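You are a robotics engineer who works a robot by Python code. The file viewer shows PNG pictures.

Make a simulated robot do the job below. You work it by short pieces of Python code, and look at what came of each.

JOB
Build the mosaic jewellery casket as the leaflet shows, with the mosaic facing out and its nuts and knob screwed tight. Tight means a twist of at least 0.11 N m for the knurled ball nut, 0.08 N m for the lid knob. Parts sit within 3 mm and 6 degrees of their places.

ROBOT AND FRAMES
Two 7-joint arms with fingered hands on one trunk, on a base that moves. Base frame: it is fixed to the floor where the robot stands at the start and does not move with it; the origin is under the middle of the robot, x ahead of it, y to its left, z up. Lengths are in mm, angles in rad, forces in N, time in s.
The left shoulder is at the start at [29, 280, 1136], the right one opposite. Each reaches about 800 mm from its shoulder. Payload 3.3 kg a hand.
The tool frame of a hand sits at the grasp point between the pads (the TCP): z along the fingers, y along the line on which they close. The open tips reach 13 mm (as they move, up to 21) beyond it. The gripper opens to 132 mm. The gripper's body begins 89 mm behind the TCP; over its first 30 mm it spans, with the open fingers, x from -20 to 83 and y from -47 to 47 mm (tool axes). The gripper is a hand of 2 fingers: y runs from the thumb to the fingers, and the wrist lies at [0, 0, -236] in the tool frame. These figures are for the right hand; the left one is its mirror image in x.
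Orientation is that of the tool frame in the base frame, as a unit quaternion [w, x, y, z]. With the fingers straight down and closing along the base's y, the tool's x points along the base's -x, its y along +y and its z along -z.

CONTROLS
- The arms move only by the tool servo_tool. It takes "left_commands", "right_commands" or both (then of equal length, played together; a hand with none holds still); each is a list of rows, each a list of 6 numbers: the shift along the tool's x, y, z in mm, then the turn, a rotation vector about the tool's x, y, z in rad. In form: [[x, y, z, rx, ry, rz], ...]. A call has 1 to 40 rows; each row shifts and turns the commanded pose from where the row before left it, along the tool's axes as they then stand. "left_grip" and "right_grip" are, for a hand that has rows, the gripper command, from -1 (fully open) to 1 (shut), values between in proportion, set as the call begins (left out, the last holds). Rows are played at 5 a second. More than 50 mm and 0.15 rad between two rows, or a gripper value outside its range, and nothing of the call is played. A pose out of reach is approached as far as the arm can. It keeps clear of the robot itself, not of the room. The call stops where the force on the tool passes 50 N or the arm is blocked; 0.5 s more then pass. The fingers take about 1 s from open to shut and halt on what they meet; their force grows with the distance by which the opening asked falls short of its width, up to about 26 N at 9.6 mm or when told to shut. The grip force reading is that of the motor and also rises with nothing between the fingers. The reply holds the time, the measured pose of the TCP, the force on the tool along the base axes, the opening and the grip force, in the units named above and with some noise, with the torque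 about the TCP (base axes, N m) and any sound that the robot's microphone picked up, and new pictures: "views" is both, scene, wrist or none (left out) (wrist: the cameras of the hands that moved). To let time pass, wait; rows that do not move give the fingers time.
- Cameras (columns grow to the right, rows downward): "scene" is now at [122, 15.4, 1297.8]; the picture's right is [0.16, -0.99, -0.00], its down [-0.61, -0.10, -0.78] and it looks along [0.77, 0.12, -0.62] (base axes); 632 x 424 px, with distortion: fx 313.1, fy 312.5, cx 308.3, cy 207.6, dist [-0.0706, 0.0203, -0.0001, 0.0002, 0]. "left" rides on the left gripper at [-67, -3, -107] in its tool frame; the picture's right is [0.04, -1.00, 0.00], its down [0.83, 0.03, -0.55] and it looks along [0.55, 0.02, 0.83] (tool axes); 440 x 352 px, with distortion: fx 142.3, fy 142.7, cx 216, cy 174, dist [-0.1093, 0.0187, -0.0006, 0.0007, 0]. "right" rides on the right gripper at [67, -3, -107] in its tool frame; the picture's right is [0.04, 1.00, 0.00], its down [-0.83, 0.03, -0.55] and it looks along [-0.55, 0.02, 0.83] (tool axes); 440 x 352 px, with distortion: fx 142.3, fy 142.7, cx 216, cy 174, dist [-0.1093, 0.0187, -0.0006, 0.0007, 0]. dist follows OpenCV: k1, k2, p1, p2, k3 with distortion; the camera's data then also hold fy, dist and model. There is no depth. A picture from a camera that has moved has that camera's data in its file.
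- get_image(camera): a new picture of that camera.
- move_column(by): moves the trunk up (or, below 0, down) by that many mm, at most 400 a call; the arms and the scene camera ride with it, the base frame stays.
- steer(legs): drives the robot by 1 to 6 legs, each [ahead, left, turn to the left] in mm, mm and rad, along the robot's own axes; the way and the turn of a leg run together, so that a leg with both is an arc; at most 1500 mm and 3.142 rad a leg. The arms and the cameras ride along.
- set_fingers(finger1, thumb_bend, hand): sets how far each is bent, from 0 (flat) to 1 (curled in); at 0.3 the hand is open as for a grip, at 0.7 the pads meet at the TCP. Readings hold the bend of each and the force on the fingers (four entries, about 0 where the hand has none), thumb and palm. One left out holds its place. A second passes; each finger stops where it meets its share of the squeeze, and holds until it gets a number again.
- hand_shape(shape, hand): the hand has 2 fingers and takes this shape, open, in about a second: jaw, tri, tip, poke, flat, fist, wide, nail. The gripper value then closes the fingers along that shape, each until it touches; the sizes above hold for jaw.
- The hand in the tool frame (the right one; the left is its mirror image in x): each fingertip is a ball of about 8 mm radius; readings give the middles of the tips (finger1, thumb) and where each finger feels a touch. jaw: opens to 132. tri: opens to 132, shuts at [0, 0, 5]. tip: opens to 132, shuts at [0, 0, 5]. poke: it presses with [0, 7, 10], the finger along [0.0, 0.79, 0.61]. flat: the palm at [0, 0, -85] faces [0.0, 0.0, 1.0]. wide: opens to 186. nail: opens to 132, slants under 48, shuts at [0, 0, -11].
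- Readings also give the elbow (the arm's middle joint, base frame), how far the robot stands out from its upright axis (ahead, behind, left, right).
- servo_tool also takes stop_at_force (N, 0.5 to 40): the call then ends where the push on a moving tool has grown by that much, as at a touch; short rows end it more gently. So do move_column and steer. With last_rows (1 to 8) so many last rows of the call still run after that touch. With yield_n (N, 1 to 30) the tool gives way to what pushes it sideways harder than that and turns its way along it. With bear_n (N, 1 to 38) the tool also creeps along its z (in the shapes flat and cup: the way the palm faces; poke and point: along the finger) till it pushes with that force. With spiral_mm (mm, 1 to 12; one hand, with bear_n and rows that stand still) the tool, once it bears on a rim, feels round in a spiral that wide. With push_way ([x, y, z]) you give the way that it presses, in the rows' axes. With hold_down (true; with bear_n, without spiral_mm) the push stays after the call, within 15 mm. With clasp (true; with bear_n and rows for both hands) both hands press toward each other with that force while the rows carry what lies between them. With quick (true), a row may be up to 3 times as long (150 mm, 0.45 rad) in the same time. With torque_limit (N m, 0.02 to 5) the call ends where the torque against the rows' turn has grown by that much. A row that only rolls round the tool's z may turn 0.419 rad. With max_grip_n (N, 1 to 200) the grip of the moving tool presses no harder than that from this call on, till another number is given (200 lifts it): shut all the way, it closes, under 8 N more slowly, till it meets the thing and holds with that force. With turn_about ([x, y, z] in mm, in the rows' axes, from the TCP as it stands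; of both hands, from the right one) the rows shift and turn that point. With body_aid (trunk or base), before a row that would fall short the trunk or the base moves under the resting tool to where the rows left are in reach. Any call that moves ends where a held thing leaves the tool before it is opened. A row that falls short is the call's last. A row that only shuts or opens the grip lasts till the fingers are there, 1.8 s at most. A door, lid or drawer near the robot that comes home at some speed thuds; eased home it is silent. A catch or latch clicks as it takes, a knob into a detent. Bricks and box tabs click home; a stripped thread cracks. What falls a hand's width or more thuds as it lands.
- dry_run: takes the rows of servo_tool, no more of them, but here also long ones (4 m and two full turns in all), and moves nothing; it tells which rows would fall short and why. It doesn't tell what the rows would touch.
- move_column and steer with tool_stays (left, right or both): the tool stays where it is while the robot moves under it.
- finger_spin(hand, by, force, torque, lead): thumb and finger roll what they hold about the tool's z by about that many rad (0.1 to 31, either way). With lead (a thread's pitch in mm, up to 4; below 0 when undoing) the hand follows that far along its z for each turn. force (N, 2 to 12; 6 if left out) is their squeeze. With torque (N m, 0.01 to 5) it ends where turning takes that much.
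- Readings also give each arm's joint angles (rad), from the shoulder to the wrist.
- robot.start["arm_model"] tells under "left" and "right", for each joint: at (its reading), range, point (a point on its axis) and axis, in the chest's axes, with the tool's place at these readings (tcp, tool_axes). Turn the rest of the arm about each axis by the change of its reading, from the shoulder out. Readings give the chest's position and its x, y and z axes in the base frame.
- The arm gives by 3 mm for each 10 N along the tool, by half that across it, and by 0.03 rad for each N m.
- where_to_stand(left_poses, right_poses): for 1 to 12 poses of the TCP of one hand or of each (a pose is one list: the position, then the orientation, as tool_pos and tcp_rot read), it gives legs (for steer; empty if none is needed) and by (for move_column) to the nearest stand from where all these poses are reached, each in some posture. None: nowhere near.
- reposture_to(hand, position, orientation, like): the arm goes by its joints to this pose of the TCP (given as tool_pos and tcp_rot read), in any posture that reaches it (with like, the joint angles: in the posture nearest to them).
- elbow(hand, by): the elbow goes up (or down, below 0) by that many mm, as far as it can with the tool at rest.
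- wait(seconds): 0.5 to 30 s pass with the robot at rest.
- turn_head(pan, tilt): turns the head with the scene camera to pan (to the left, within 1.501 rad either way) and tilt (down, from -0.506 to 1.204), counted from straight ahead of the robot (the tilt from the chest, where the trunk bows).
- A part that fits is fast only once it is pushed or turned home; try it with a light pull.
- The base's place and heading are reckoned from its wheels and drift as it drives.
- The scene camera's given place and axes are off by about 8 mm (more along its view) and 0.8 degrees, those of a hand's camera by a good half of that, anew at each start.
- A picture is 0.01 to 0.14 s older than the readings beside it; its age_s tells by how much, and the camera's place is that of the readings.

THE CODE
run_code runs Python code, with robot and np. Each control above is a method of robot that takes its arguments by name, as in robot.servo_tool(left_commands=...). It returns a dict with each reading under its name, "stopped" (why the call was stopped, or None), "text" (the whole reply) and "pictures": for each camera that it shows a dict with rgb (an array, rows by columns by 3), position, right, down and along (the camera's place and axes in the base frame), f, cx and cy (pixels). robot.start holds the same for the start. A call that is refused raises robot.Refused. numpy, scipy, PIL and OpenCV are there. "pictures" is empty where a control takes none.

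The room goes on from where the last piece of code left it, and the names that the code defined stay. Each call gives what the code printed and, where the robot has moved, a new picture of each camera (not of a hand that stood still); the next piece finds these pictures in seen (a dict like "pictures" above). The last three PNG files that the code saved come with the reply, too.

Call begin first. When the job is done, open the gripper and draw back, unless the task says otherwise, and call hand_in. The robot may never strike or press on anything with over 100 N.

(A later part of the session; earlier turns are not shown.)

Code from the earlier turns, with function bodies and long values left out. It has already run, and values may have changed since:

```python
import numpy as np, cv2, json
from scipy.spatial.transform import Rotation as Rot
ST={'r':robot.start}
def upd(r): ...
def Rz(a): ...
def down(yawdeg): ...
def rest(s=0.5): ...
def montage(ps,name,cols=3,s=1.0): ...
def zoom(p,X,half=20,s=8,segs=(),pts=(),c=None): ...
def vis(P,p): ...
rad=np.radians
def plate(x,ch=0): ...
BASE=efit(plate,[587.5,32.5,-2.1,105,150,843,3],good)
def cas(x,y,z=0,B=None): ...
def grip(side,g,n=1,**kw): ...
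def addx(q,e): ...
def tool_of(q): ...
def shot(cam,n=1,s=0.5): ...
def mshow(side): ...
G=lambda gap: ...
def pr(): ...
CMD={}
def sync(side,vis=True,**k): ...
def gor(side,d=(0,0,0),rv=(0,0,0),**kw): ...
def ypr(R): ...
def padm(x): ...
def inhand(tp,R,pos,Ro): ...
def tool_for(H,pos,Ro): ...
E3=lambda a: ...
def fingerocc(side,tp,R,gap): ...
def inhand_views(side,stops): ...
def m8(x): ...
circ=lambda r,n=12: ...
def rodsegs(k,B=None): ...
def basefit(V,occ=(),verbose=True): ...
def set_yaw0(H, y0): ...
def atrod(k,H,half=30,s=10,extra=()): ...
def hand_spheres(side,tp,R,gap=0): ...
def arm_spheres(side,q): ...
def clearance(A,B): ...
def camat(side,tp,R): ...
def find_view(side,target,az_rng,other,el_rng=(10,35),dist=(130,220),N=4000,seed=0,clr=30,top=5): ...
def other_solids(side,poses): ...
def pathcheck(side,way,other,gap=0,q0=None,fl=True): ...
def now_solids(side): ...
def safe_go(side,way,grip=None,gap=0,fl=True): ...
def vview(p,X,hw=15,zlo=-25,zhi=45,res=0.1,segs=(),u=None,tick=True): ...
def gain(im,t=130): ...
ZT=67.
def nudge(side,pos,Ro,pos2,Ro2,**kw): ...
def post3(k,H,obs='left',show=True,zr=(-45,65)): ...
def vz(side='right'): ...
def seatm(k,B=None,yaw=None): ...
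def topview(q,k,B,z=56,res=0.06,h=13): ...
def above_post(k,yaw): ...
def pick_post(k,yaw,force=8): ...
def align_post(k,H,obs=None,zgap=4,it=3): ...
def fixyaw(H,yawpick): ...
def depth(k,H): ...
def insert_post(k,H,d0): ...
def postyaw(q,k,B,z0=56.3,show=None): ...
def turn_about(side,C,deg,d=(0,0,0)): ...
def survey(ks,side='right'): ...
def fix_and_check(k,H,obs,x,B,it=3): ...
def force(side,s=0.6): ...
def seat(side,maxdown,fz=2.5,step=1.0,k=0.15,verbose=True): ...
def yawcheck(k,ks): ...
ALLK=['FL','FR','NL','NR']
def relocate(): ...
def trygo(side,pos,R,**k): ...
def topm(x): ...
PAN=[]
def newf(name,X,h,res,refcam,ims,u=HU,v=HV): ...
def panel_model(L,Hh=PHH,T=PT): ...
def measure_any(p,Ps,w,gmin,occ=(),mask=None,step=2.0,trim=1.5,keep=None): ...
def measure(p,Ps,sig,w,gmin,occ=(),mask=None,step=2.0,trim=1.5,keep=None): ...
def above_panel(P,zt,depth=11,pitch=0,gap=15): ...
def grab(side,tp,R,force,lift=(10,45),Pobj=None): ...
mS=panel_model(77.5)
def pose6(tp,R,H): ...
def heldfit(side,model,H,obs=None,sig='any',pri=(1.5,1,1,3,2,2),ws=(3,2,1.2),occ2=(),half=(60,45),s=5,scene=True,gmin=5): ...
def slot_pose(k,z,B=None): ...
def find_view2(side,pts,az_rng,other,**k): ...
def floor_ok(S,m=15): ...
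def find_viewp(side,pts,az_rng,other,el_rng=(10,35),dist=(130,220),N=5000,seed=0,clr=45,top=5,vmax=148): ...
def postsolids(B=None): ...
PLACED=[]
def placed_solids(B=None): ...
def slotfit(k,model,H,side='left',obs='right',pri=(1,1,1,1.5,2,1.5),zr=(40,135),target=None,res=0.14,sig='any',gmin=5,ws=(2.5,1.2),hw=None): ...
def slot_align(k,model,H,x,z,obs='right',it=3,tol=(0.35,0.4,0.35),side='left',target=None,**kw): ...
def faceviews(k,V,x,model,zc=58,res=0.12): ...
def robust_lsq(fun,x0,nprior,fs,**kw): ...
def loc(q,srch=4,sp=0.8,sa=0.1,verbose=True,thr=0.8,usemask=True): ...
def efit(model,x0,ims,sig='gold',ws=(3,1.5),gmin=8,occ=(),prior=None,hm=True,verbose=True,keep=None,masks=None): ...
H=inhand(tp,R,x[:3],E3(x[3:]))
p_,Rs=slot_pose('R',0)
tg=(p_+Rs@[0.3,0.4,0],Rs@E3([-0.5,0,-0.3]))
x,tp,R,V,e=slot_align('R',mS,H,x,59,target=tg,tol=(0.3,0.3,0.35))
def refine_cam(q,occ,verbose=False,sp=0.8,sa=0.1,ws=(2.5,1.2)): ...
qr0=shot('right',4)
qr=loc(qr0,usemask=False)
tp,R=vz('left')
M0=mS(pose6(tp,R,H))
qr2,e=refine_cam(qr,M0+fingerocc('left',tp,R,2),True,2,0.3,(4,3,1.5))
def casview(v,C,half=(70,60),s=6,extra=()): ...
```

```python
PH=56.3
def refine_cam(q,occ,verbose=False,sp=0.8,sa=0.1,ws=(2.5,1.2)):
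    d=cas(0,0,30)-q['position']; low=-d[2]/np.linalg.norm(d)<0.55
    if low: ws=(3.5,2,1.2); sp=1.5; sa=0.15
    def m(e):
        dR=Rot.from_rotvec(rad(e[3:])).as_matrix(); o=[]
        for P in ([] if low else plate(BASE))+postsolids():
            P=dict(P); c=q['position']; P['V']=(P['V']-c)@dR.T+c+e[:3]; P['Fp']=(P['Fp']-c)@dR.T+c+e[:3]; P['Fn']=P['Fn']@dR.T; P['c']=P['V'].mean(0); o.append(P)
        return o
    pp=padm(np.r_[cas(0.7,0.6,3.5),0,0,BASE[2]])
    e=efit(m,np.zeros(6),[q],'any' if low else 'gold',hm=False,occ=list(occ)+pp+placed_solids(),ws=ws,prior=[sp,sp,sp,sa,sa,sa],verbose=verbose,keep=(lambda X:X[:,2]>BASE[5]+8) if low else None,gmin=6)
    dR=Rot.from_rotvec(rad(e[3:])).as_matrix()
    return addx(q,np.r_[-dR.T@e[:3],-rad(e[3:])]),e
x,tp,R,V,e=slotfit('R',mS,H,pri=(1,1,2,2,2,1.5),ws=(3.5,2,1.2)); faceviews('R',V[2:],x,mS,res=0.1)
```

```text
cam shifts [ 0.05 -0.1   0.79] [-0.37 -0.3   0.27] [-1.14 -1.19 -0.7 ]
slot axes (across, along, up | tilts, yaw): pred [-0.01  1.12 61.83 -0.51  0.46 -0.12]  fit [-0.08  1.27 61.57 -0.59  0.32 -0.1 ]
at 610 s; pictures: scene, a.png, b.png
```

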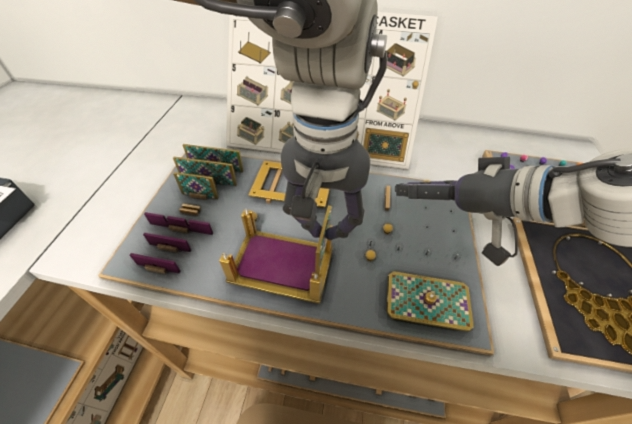

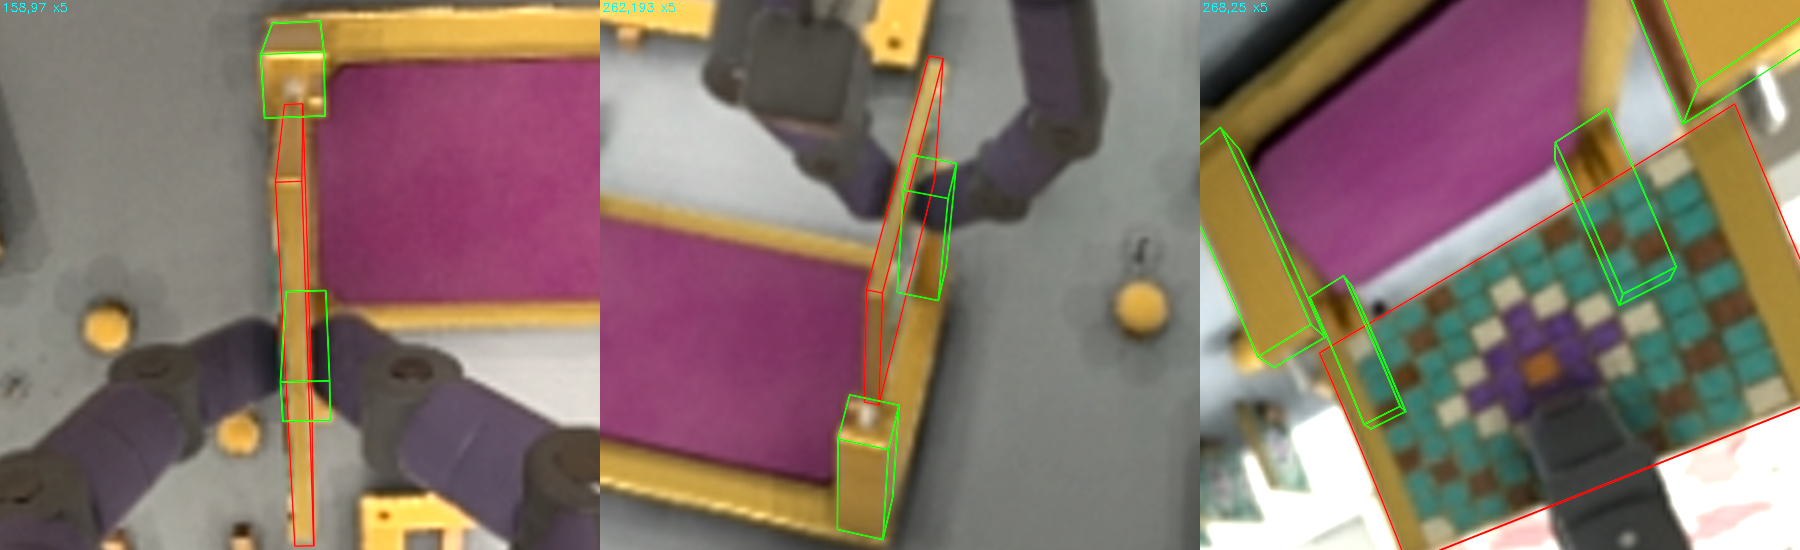

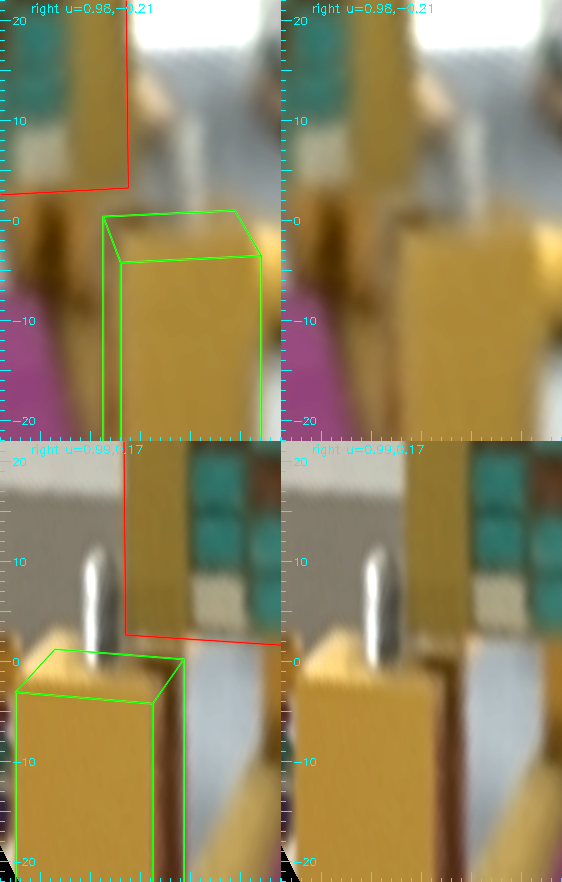

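```python
H=inhand(tp,R,x[:3],E3(x[3:]))
p_,Rs=slot_pose('R',0); tg=(p_+Rs@[0.25,0.3,0],Rs@E3([-0.3,0,-0.25]))
x,tp,R,V,e=slot_align('R',mS,H,x,61,target=tg,tol=(0.25,0.25,0.35),it=4)
r=gor('left',[0,0,-8],step=1.2,stop_at_force=2.5,ok=True); rest(); mshow('left')
x,tp,R,V,e=slotfit('R',mS,H,pri=(1,1,2,2,2,1.5)); faceviews('R',V[2:],x,mS,res=0.1)
```

```text
cam shifts [ 0.08 -0.05  0.58] [-0.33 -0.3   0.27] [-1.25 -1.32 -0.55]
slot axes (across, along, up | tilts, yaw): pred [ 0.37 -1.24 61.44 -0.1  -0.21  0.15]  fit [ 0.53 -1.28 61.13 -0.1  -0.32  0.05]
cam shifts [-0.2  -0.3   0.74] [-0.36 -0.31  0.31] [-1.13 -1.5  -0.7 ]
slot axes (across, along, up | tilts, yaw): pred [-0.04 -0.42 60.78 -0.14 -0.22  0.18]  fit [-0.06 -0.43 60.99 -0.16 -0.23  0.16]
cam shifts [-0.07 -0.14  0.81] [-0.33 -0.3   0.27] [-1.22 -1.51 -0.8 ]
slot axes (across, along, up | tilts, yaw): pred [-0.29  0.08 61.08  0.34  0.3  -0.33]  fit [-0.48  0.08 61.51  0.26  0.53 -0.4 ]
cam shifts [-0.17 -0.22  0.68] [-0.35 -0.29  0.28] [-1.18 -1.33 -0.67]
slot axes (across, along, up | tilts, yaw): pred [ 0.12 -0.4  60.76 -0.03 -0.35  0.18]  fit [ 0.32 -0.42 60.86 -0.04 -0.51  0.1 ]
t=615.7 left p=[576.14 -27.42 943.6 ] ypr=[175.66  -0.31   0.81] F=[0.1, 0.9, -0.5] M=[0.01, -0.05, 0.0] gap=1.4 gf=8.0 stop=None
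cam shifts [-0.14 -0.28  0.83] [-0.33 -0.32  0.25] [-0.96 -1.52  1.09]
slot axes (across, along, up | tilts, yaw): pred [ 0.47  0.07 53.03 -0.33 -0.37 -0.08]  fit [ 0.73  0.08 51.4  -0.32 -0.54 -0.14]
at 616 s; pictures: scene, left, a.png, b.png
```

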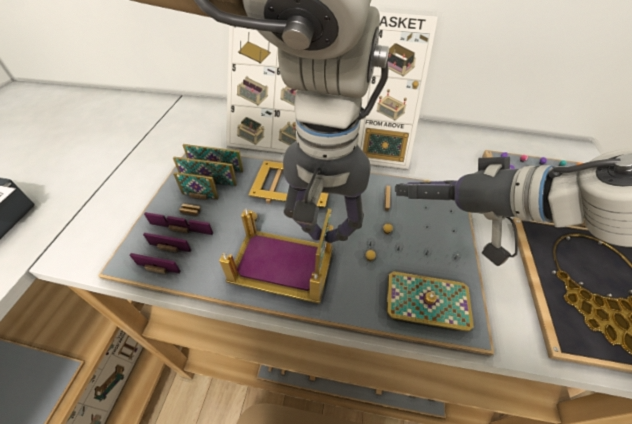

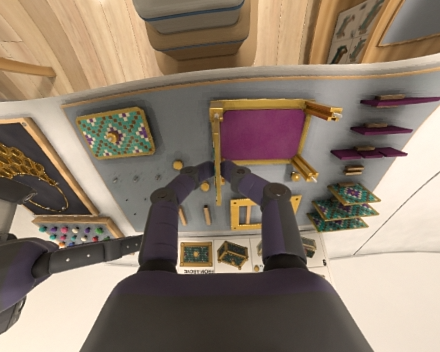

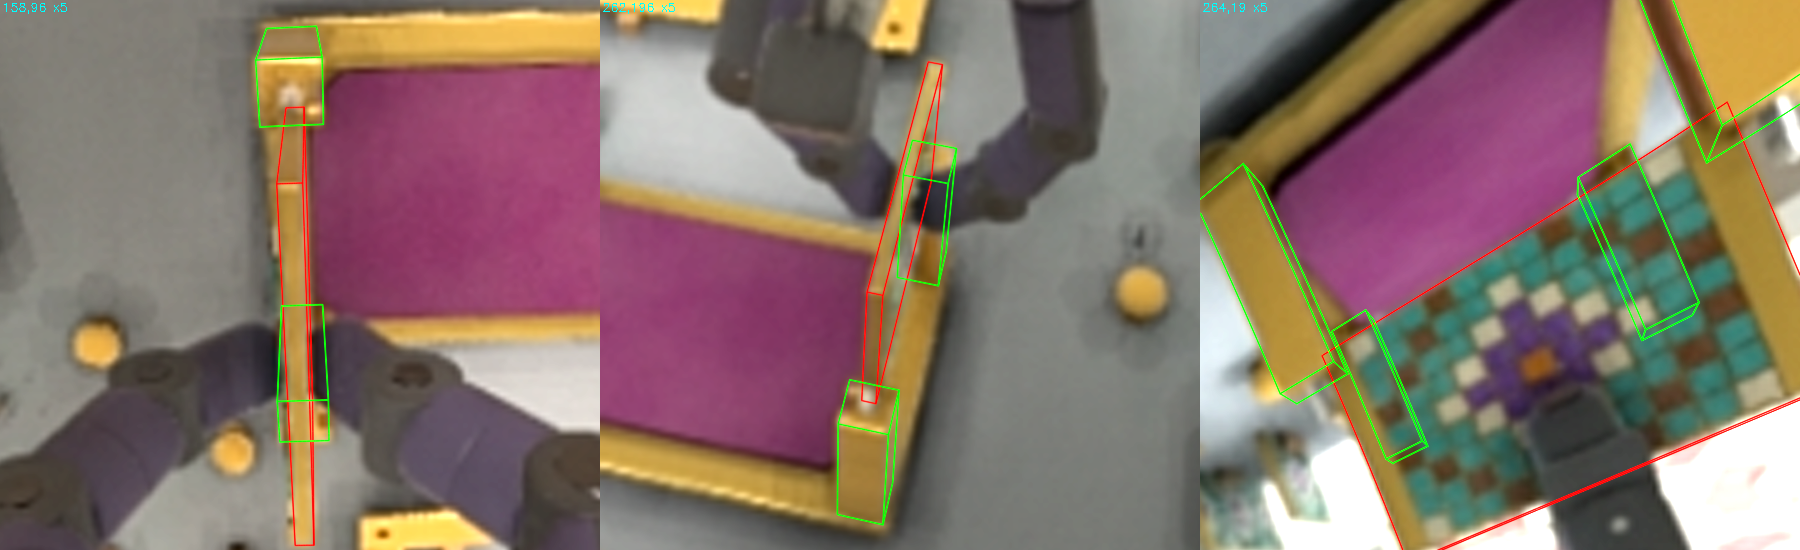

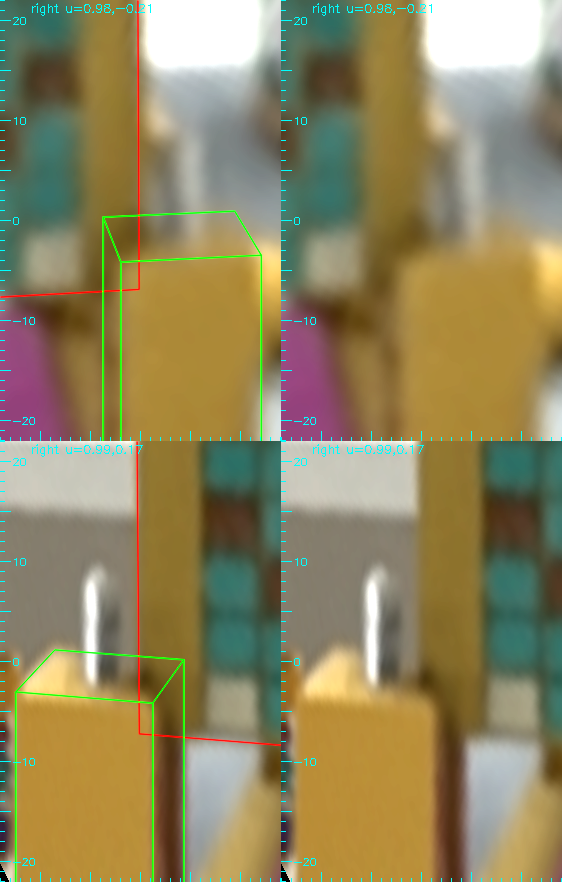

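```python
H=inhand(tp,R,x[:3],E3(x[3:]))
def held_now(k,H,side='left',target=None):
    tp,R=vz(side); x=pose6(tp,R,H); p_,Rs=slot_pose(k,0) if target is None else target
    e=np.r_[Rs.T@(x[:3]-p_),Rot.from_matrix(Rs.T@E3(x[3:])).as_euler('xyz',degrees=True)]; print('  now',e,ST['r'][side+'_force']); return e,Rs
def slide_home(k,H,side='left',zend=7):
    for i in range(6):
        e,Rs=held_now(k,H,side)
        if e[2]<zend+1.5: break
        lat=-Rs@[e[0],e[1],0]*0.5; dz=min(22,e[2]-zend)
        r=gor(side,[lat[0],lat[1],-dz],step=2.5,stop_at_force=3.5,ok=True)
        if r['stopped']:
            f=force(side); print('  stop f',f); CMD[side]=vz(side)
            if f[2]>2: return e
            gor(side,np.r_[f[:2]*0.15,0])
    seat(side,zend+4,fz=2.2); return held_now(k,H,side)[0]
e=slide_home('R',H)
x,tp,R,V,e=slotfit('R',mS,H,pri=(1,1,2,2,2,1.5)); faceviews('R',V[2:],x,mS,res=0.1)
```

```text
now [ 0.44  0.23 52.2  -0.3  -0.55 -0.17] [0.5, 0.3, -0.1]
  now [ 0.62  0.65 29.62 -0.28 -0.42 -0.21] [0.7, 0.8, -0.8]
  now [ 0.19 -0.38  8.22 -0.27 -0.48 -0.21] [-0.7, 1.3, 0.6]
seat: went 9.0 F [-0.9  0.4  2.4] gap 1.6
  now [ 0.8  -0.07  0.5  -0.3  -0.45 -0.21] [-0.3, 0.4, 2.8]
cam shifts [ 0.21 -0.17  0.76] [-0.26 -0.3   0.21] [-0.6  -2.12  0.09]
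slot axes (across, along, up | tilts, yaw): pred [ 1.04 -0.05 -0.18 -0.37 -0.48 -0.18]  fit [ 0.58 -0.04 -1.52 -0.64  0.16 -0.49]
at 634 s; pictures: scene, left, a.png, b.png
```

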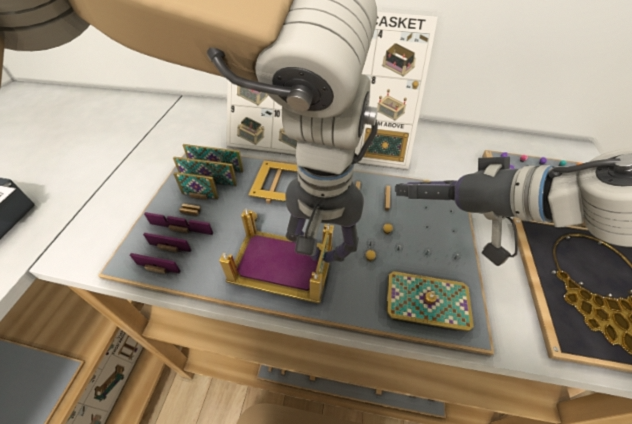

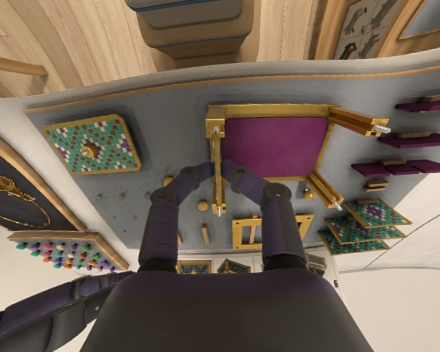

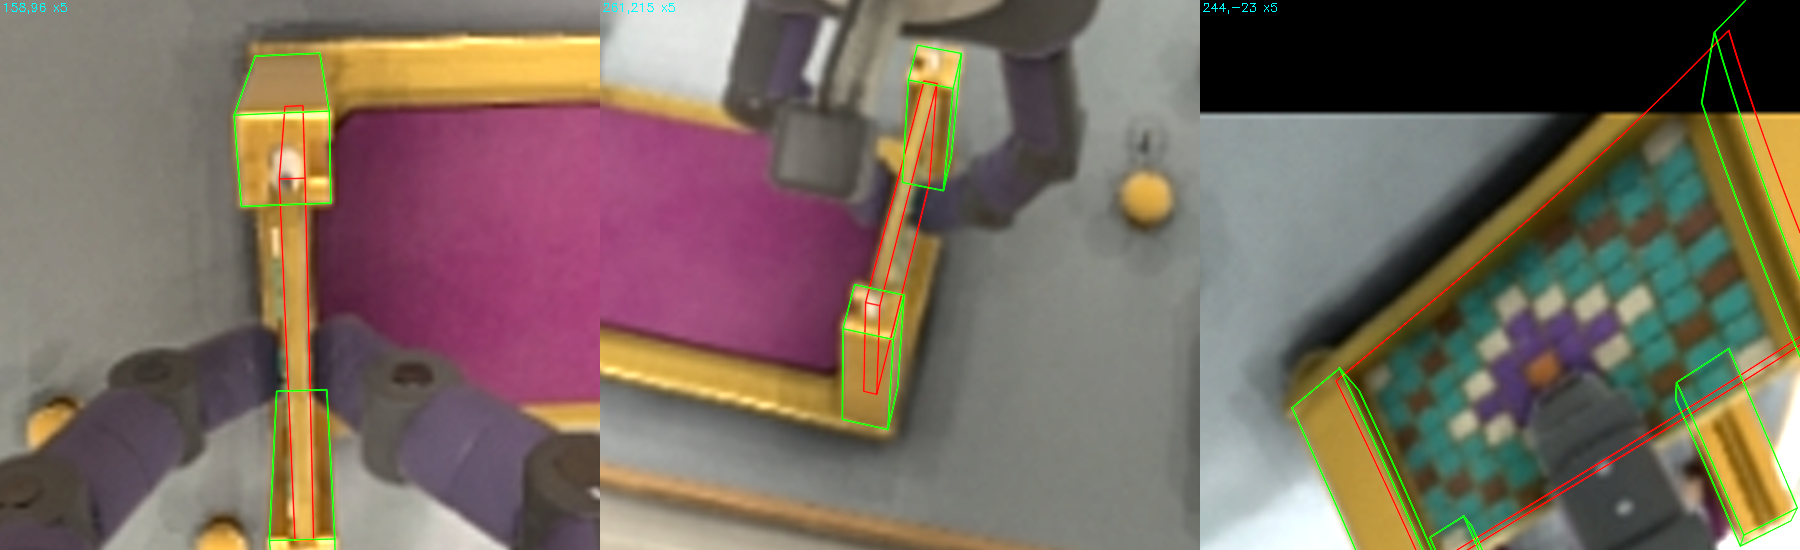

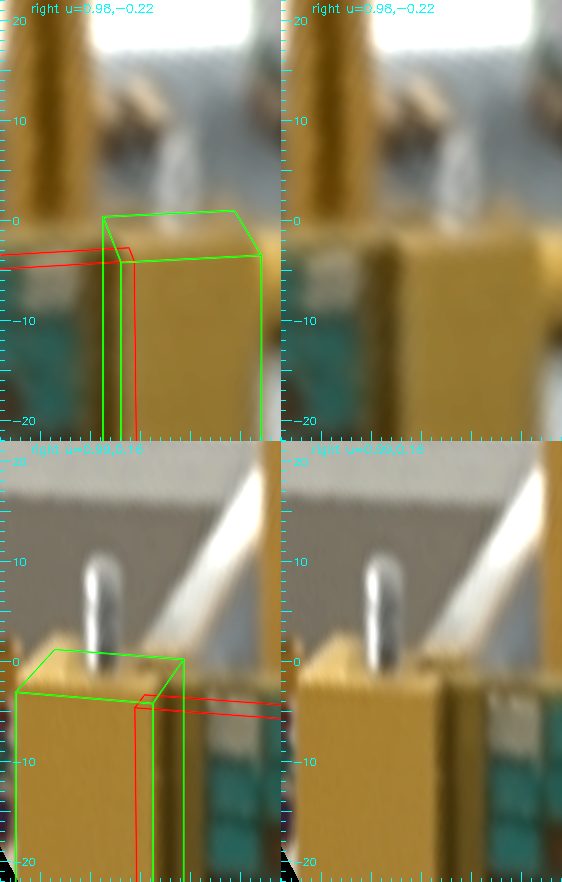

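```python
gor('left',[0,-0.3,0.6]); grip('left',G(18)); rest(); gor('left',[0,0,60],step=10); PLACED.append('R')
sync('left')
trygo('left',[620,130,975],down(130),step=30)
upd(robot.turn_head(pan=0.5,tilt=0.7))
def fetch_panel(i,model,pitch=0,force=8):
    P=PAN[i]; tpk,Rk,q=above_panel(P,886.2,pitch=pitch)
    xx=efit(lambda x:topm(np.r_[x,P[3:]]),P[:3],[q],'gl',hm=False,occ=fingerocc('left',*tool_of(q),15),ws=(2,1.2),prior=[1,1,1])
    t0,R0=grab('left',tpk+[-0.3,0,0],Rk,force,lift=(12,60) if pitch==0 else (12,5))
    return inhand(t0,R0,[P[0],P[1],830.6],Rz(rad(P[2])))
H=fetch_panel(1,mS)
x,tp,R,V=heldfit('left',mS,H,pri=(1.5,1,0.5,2,4,2),half=(45,55),s=7); H=inhand(tp,R,x[:3],E3(x[3:]))
tp_,R_=tool_for(H,*slot_pose('L',ZT+8)); print(tp_,ypr(R_))
OS=other_solids('left',[(tp_,R_),(tp_-[0,0,75],R_)])
VW=find_viewp('right',[cas(a,66,z) for a in(-50,50) for z in(45,100)],(-108,-75),OS,clr=55,dist=(170,300),el_rng=(12,30),N=20000)
```

```text
fine left err [-0.5  -0.12  0.38] [0.11 0.14 0.24] it 3
fit [712.94 231.69  -1.84] sd [0.14 0.42 0.35] n 63 med 0.33
fine left err [-0.05  0.07  0.55] [-0.3  -0.02 -0.24] it 2
t=652.8 left p=[712.34 232.23 879.7 ] ypr=[87.75  0.32 -0.01] F=[0.9, 0.0, -0.3] M=[-0.03, 0.0, 0.01] gap=1.7 gf=8.1 stop=None
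jaw 1.7 [[0.5, 8.9, 5.0], [-0.4, -8.1, 3.6]] [0.7, 0.7] 8.1 [6.6, 0.0, 0.0, 0.0, 6.5, 0.0]
t=656.6 left p=[712.74 232.03 950.2 ] ypr=[87.75  0.4  -0.09] F=[-0.9, -1.0, -0.6] M=[0.01, -0.03, -0.04] gap=1.7 gf=8.6 stop=None
jaw 1.7 [[0.5, 8.9, 5.0], [-0.4, -8.1, 3.6]] [0.7, 0.7] 8.6 [6.5, 0.0, 0.0, 0.0, 6.4, 0.0]
fit [ 0.54 -0.56  0.62  0.16 -1.06 -0.3 ] sd [0.4  0.54 0.4  0.99 0.41 0.23] n 121 med 0.21
pred [712.53 233.12 901.11  -0.11   0.1   -2.12] 
 fit [713.05 232.54 901.73   0.05  -0.96  -2.41]
[586.5  103.54 968.3 ] [-4.15  0.46  1.02]
0.83 tp [672.48  15.2  902.19] z [ 0.19  0.7  -0.69] az,el [-89.14  12.37] D 181 [319.  90.] q [ 1.78  0.14 -1.95  1.49 -0.41  0.12  1.23]
0.83 tp [714.8    5.19 975.44] z [ 0.4   0.71 -0.58] az,el [-75.19  18.32] D 226 [350.  94.] q [ 1.92  0.19 -1.98  1.59 -0.32 -0.05  0.63]
0.82 tp [689.54  18.2  905.89] z [ 0.02  0.76 -0.65] az,el [-78.54  13.92] D 195 [305.  72.] q [ 1.72  0.07 -1.95  1.16 -0.38  0.52  1.16]
0.8 tp [696.25 -12.5  977.92] z [ 0.46  0.76 -0.46] az,el [-83.08  14.16] D 227 [337.  76.] q [ 1.84  0.35 -1.97  1.8  -0.18 -0.26  0.64]
0.79 tp [712.24 -11.74 971.32] z [ 0.35  0.81 -0.48] az,el [-76.34  12.66] D 240 [335.  83.] q [ 1.81  0.33 -1.98  1.62 -0.15  0.01  0.57]
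at 657 s; pictures: scene, left, a.png
```

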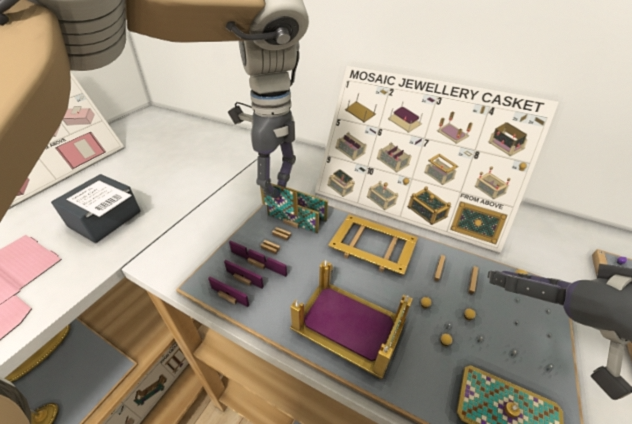

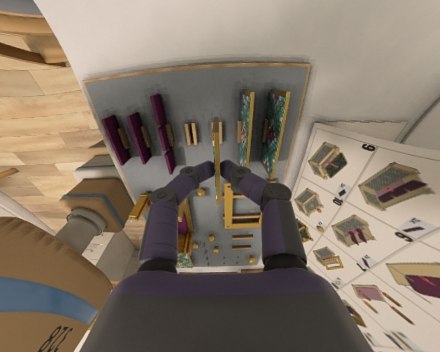

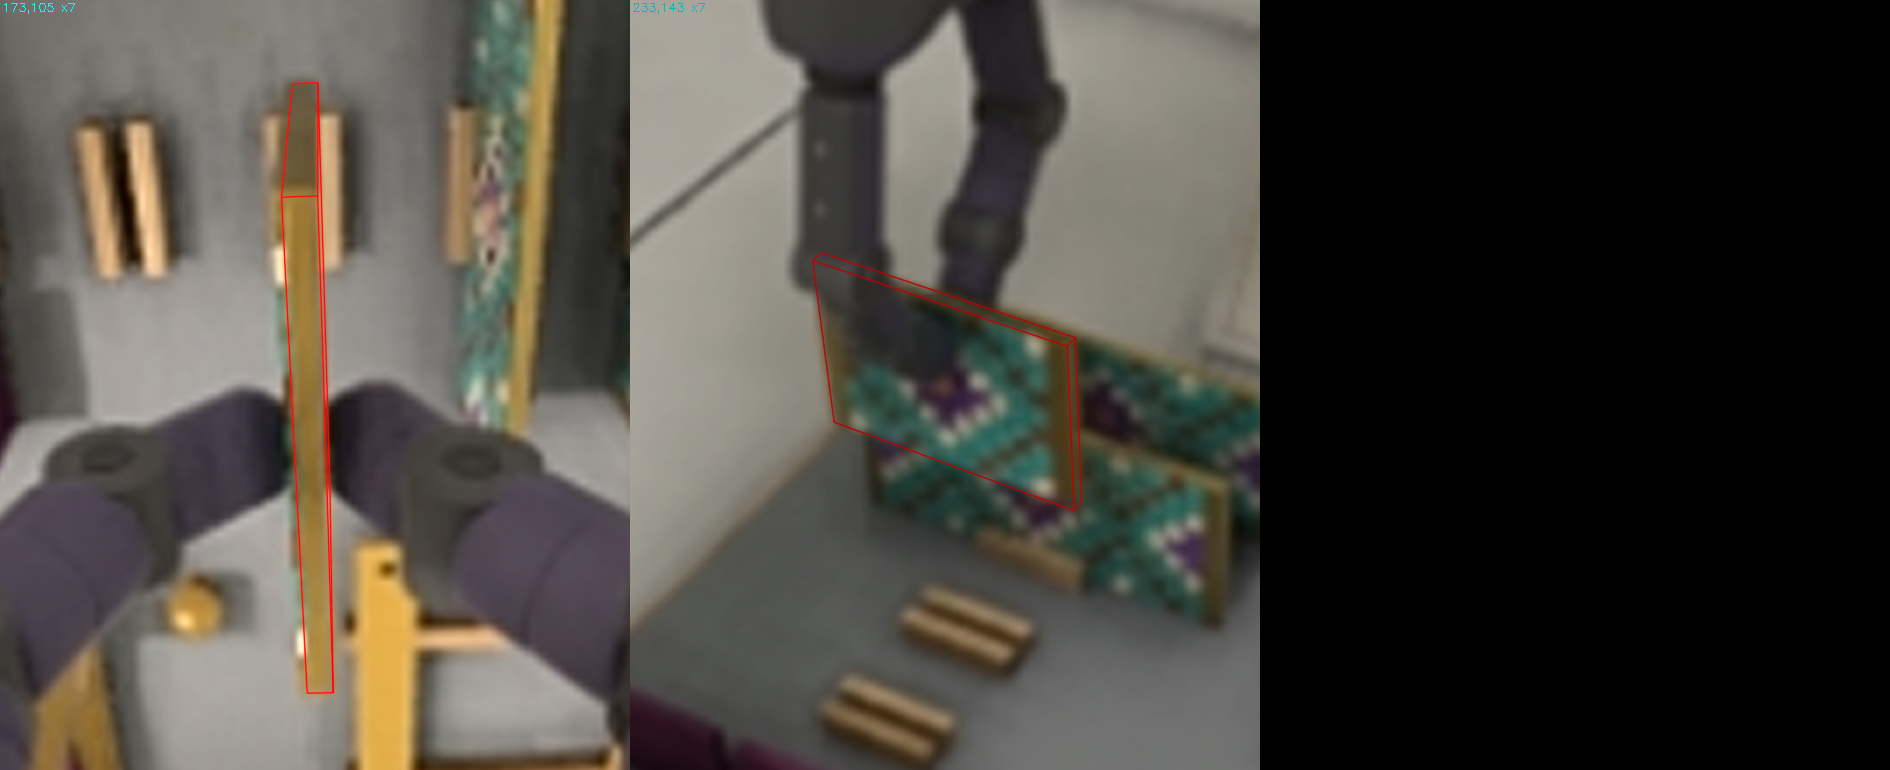

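```python
gor('left',[0,0,tp_[2]+10-CMD['left'][0][2]],step=15)
trygo('left',tp_+[0,0,10],R_,step=20); trygo('left',tp_,R_,step=8)
sync('right',usemask=False)
_,tpR,RR=VW[3][:3]; tpR=tpR+[0,-15,0]
safe_go('right',[(CMD['right'][0]+[0,0,35],CMD['right'][1]),(tpR+[0,-10,15],RR),(tpR,RR)])
upd(robot.turn_head(pan=0.3,tilt=0.8))
x,tp,R,V,e=slotfit('L',mS,H,pri=(1,1,1,2,2,1.5)); H=inhand(tp,R,x[:3],E3(x[3:]))
x,tp,R,V,e=slot_align('L',mS,H,x,71,it=1)
assert abs(e[1])<1.5
x,tp,R,V,e=slot_align('L',mS,H,x,62,tol=(0.3,0.3,0.35),it=3); faceviews('L',V[2:],x,mS,res=0.1)
```

```text
path clearance 91 floor ok True ik err 0.1
cam shifts [-0.04 -0.38 -0.24] [-0.22 -0.32  0.3 ] [ 0.95  0.09 -0.11]
slot axes (across, along, up | tilts, yaw): pred [-2.43 -0.54 75.88  0.04 -0.1  -0.08]  fit [-3.09 -0.37 77.28 -0.62  0.5   0.13]
code19:12: RuntimeWarning: invalid value encountered in cast
  T=lambda q:((q-[x0,y0])*s*16).round().astype(np.int32)
cam shifts [-0.09 -0.44 -0.38] [-0.23 -0.28  0.26] [ 0.95  0.15 -0.17]
slot axes (across, along, up | tilts, yaw): pred [ 0.24 -0.07 71.06  0.07 -0.13  0.11]  fit [ 0.48 -0.19 71.21 -0.06 -0.27  0.19]
cam shifts [-0.05 -0.42 -0.25] [-0.21 -0.26  0.2 ] [ 0.99  0.45 -0.26]
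slot axes (across, along, up | tilts, yaw): pred [-0.06  0.59 61.97  0.06 -0.08  0.12]  fit [ 0.04  0.66 62.26 -0.08  0.01  0.4 ]
cam shifts [ 0.08 -0.41 -0.14] [-0.22 -0.26  0.25] [ 0.97  0.4  -0.21]
slot axes (across, along, up | tilts, yaw): pred [ 0.59  0.48 62.13 -0.21 -0.06 -0.39]  fit [ 0.79  0.23 62.32 -0.11 -0.03 -0.13]
cam shifts [-0.03 -0.48 -0.15] [-0.26 -0.29  0.27] [ 0.93  0.41 -0.23]
slot axes (across, along, up | tilts, yaw): pred [-0.3   0.84 61.73  0.25  0.11 -0.37]  fit [-0.18  0.71 62.01  0.18  0.25 -0.1 ]
at 673 s; pictures: scene, right, left, a.png, b.png
```

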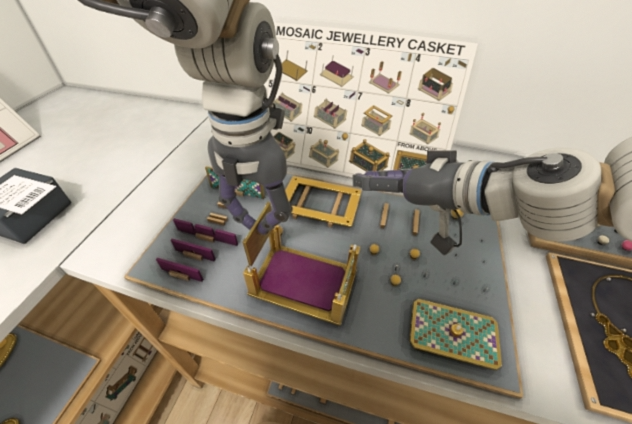

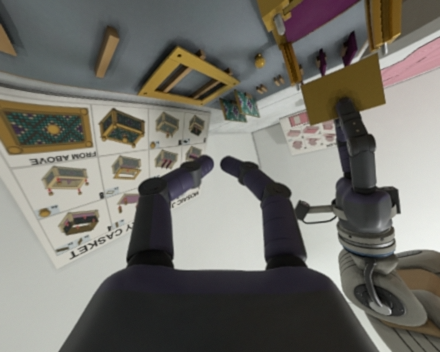

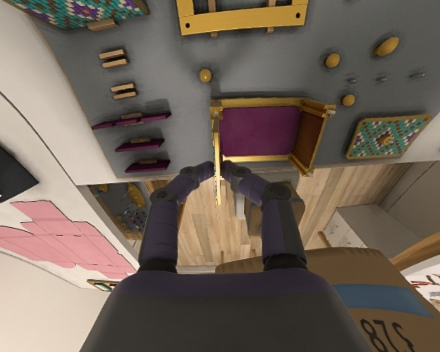

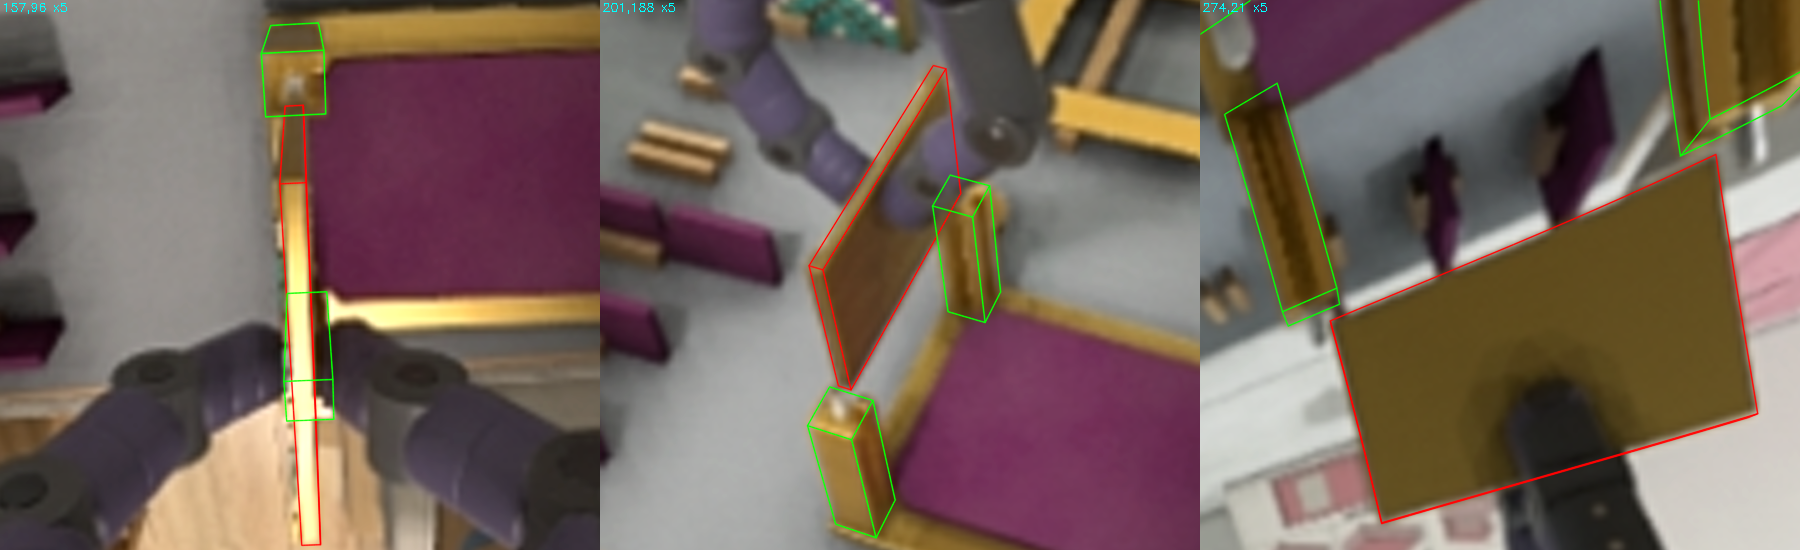

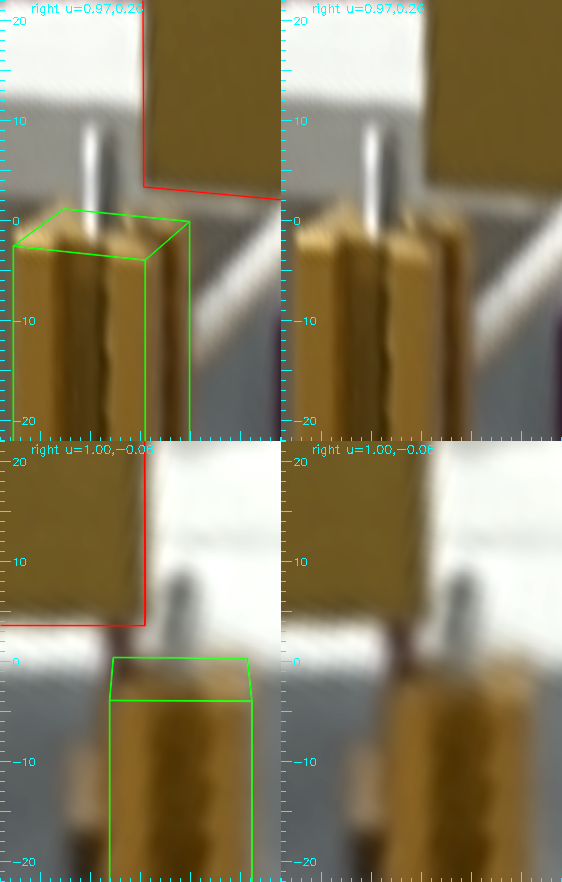

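```python
def rel_slot(k,e,e2,side='left',target=None,**kw):
    """move the held part from slot pose e to e2 (across, along, up, tilts, yaw)"""
    p_,Rs=slot_pose(k,0) if target is None else target
    return nudge(side,p_+Rs@e[:3],Rs@E3(e[3:]),p_+Rs@np.array(e2[:3]),Rs@E3(e2[3:]),**kw)
H=inhand(tp,R,x[:3],E3(x[3:]))
e1=np.array([0.0,0.7,61.5,3,0,0]); rel_slot('L',e,e1,step=1,astep=0.015)
x,tp,R,V,e=slotfit('L',mS,H)
e2=np.array([0.0,0.7,56.3,3,0,0]); r=rel_slot('L',e,e2,step=1,stop_at_force=2.5,ok=True); rest(); mshow('left')
x,tp,R,V,e=slotfit('L',mS,H); faceviews('L',V[2:],x,mS,res=0.1)
```

```text
cam shifts [ 0.07 -0.58 -0.27] [-0.24 -0.29  0.28] [ 0.56  0.44 -0.22]
slot axes (across, along, up | tilts, yaw): pred [-0.21 -0.19 60.91  3.08 -0.02 -0.14]  fit [-0.11 -0.03 61.09  2.96 -0.09  0.05]
t=675.9 left p=[583.59 103.88 948.  ] ypr=[-4.8  -3.2   0.25] F=[0.9, -0.1, -0.2] M=[0.02, -0.02, 0.03] gap=1.7 gf=7.7 stop=None
cam shifts [-0.03 -0.59 -0.1 ] [-0.25 -0.27  0.27] [ 0.62  0.14 -0.17]
slot axes (across, along, up | tilts, yaw): pred [ 0.51  0.67 57.07  3.04  0.08 -0.13]  fit [ 0.33  0.75 56.58  2.88  0.3  -0.04]
at 676 s; pictures: scene, left, a.png, b.png
```

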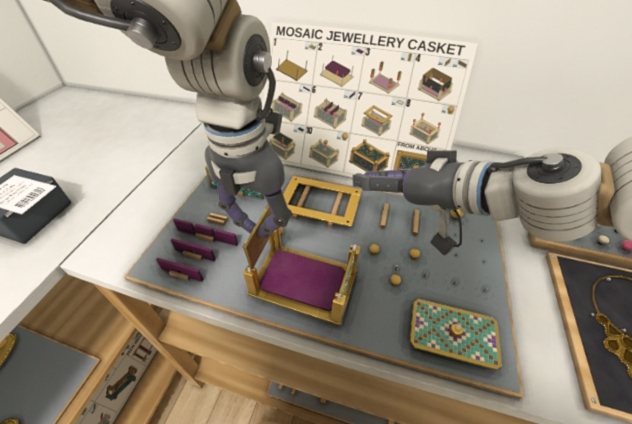

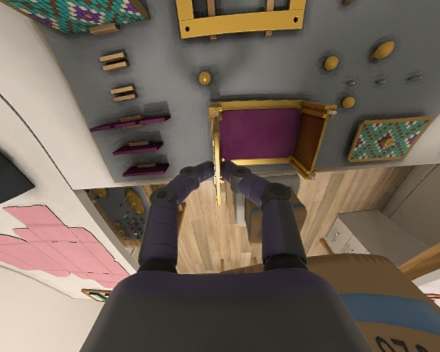

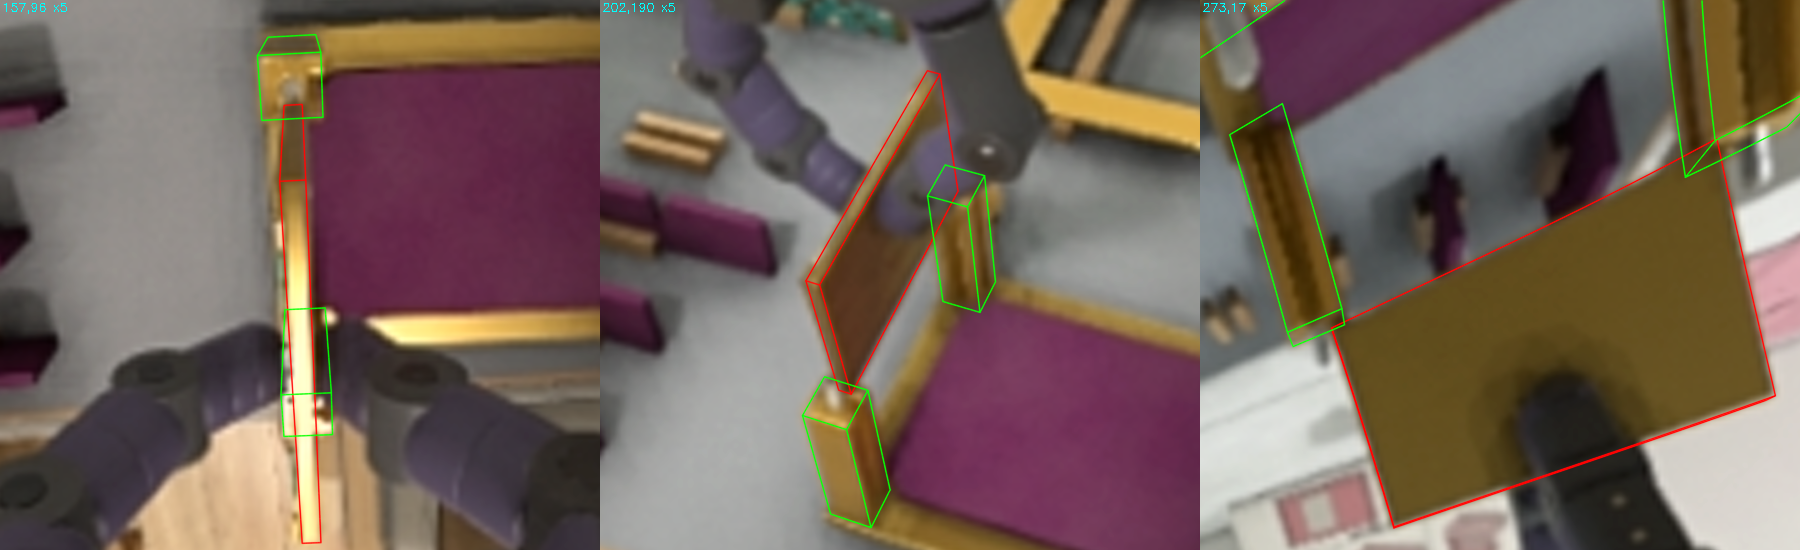

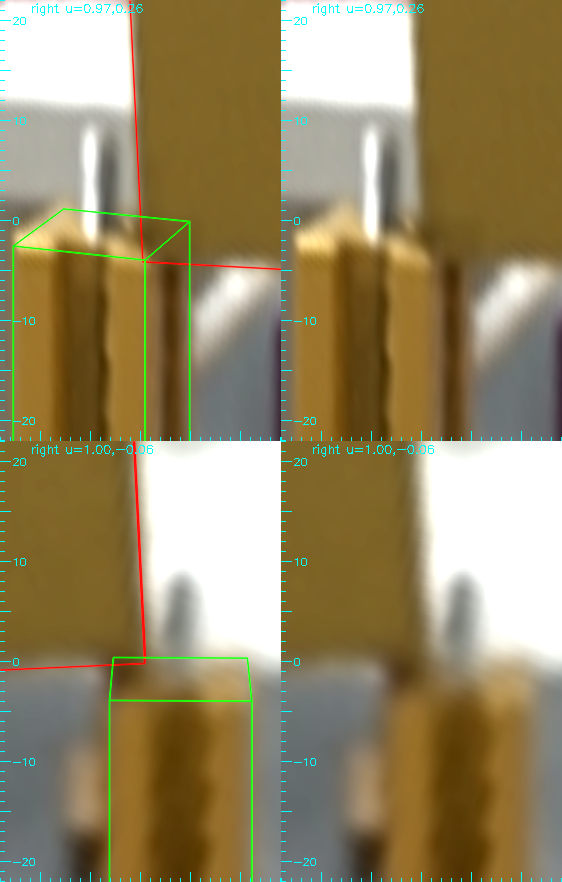

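```python
H=inhand(tp,R,x[:3],E3(x[3:]))
e3=np.array([0.15,-0.45,56.2,2.6,0,0]); rel_slot('L',e,e3,step=0.6); rest(); mshow('left')
x,tp,R,V,e=slotfit('L',mS,H)
e4=np.array([0.15,-0.3,51.5,0,0,0]); r=rel_slot('L',e,e4,n=6,stop_at_force=2.5,ok=True); rest(); mshow('left')
x,tp,R,V,e=slotfit('L',mS,H,pri=(1,1,1,2.5,2,1.5),ws=(3.5,2,1.2)); faceviews('L',V[2:],x,mS,res=0.1)
```

```text
t=677.6 left p=[582.29 104.08 948.  ] ypr=[-4.8  -2.75  0.12] F=[-0.6, -0.4, -0.9] M=[0.02, 0.0, 0.03] gap=1.7 gf=7.7 stop=None
cam shifts [ 0.04 -0.44 -0.4 ] [-0.26 -0.3   0.31] [ 0.85  0.07 -0.1 ]
slot axes (across, along, up | tilts, yaw): pred [-0.71 -0.82 55.38  2.45 -0.01 -0.04]  fit [-0.61 -0.16 55.72  3.04 -0.13  0.48]
t=680.2 left p=[585.19 104.78 942.5 ] ypr=[-5.02 -0.11  0.01] F=[-0.5, 0.6, -0.8] M=[0.01, 0.0, -0.01] gap=1.7 gf=7.6 stop=None
cam shifts [-0.12 -0.48 -0.38] [-0.25 -0.28  0.24] [ 0.89  0.45 -0.28]
slot axes (across, along, up | tilts, yaw): pred [-0.26 -0.02 51.52 -0.37 -0.05 -0.38]  fit [-0.21 -0.2  51.69 -0.39 -0.22 -0.06]
at 681 s; pictures: scene, left, a.png, b.png
```

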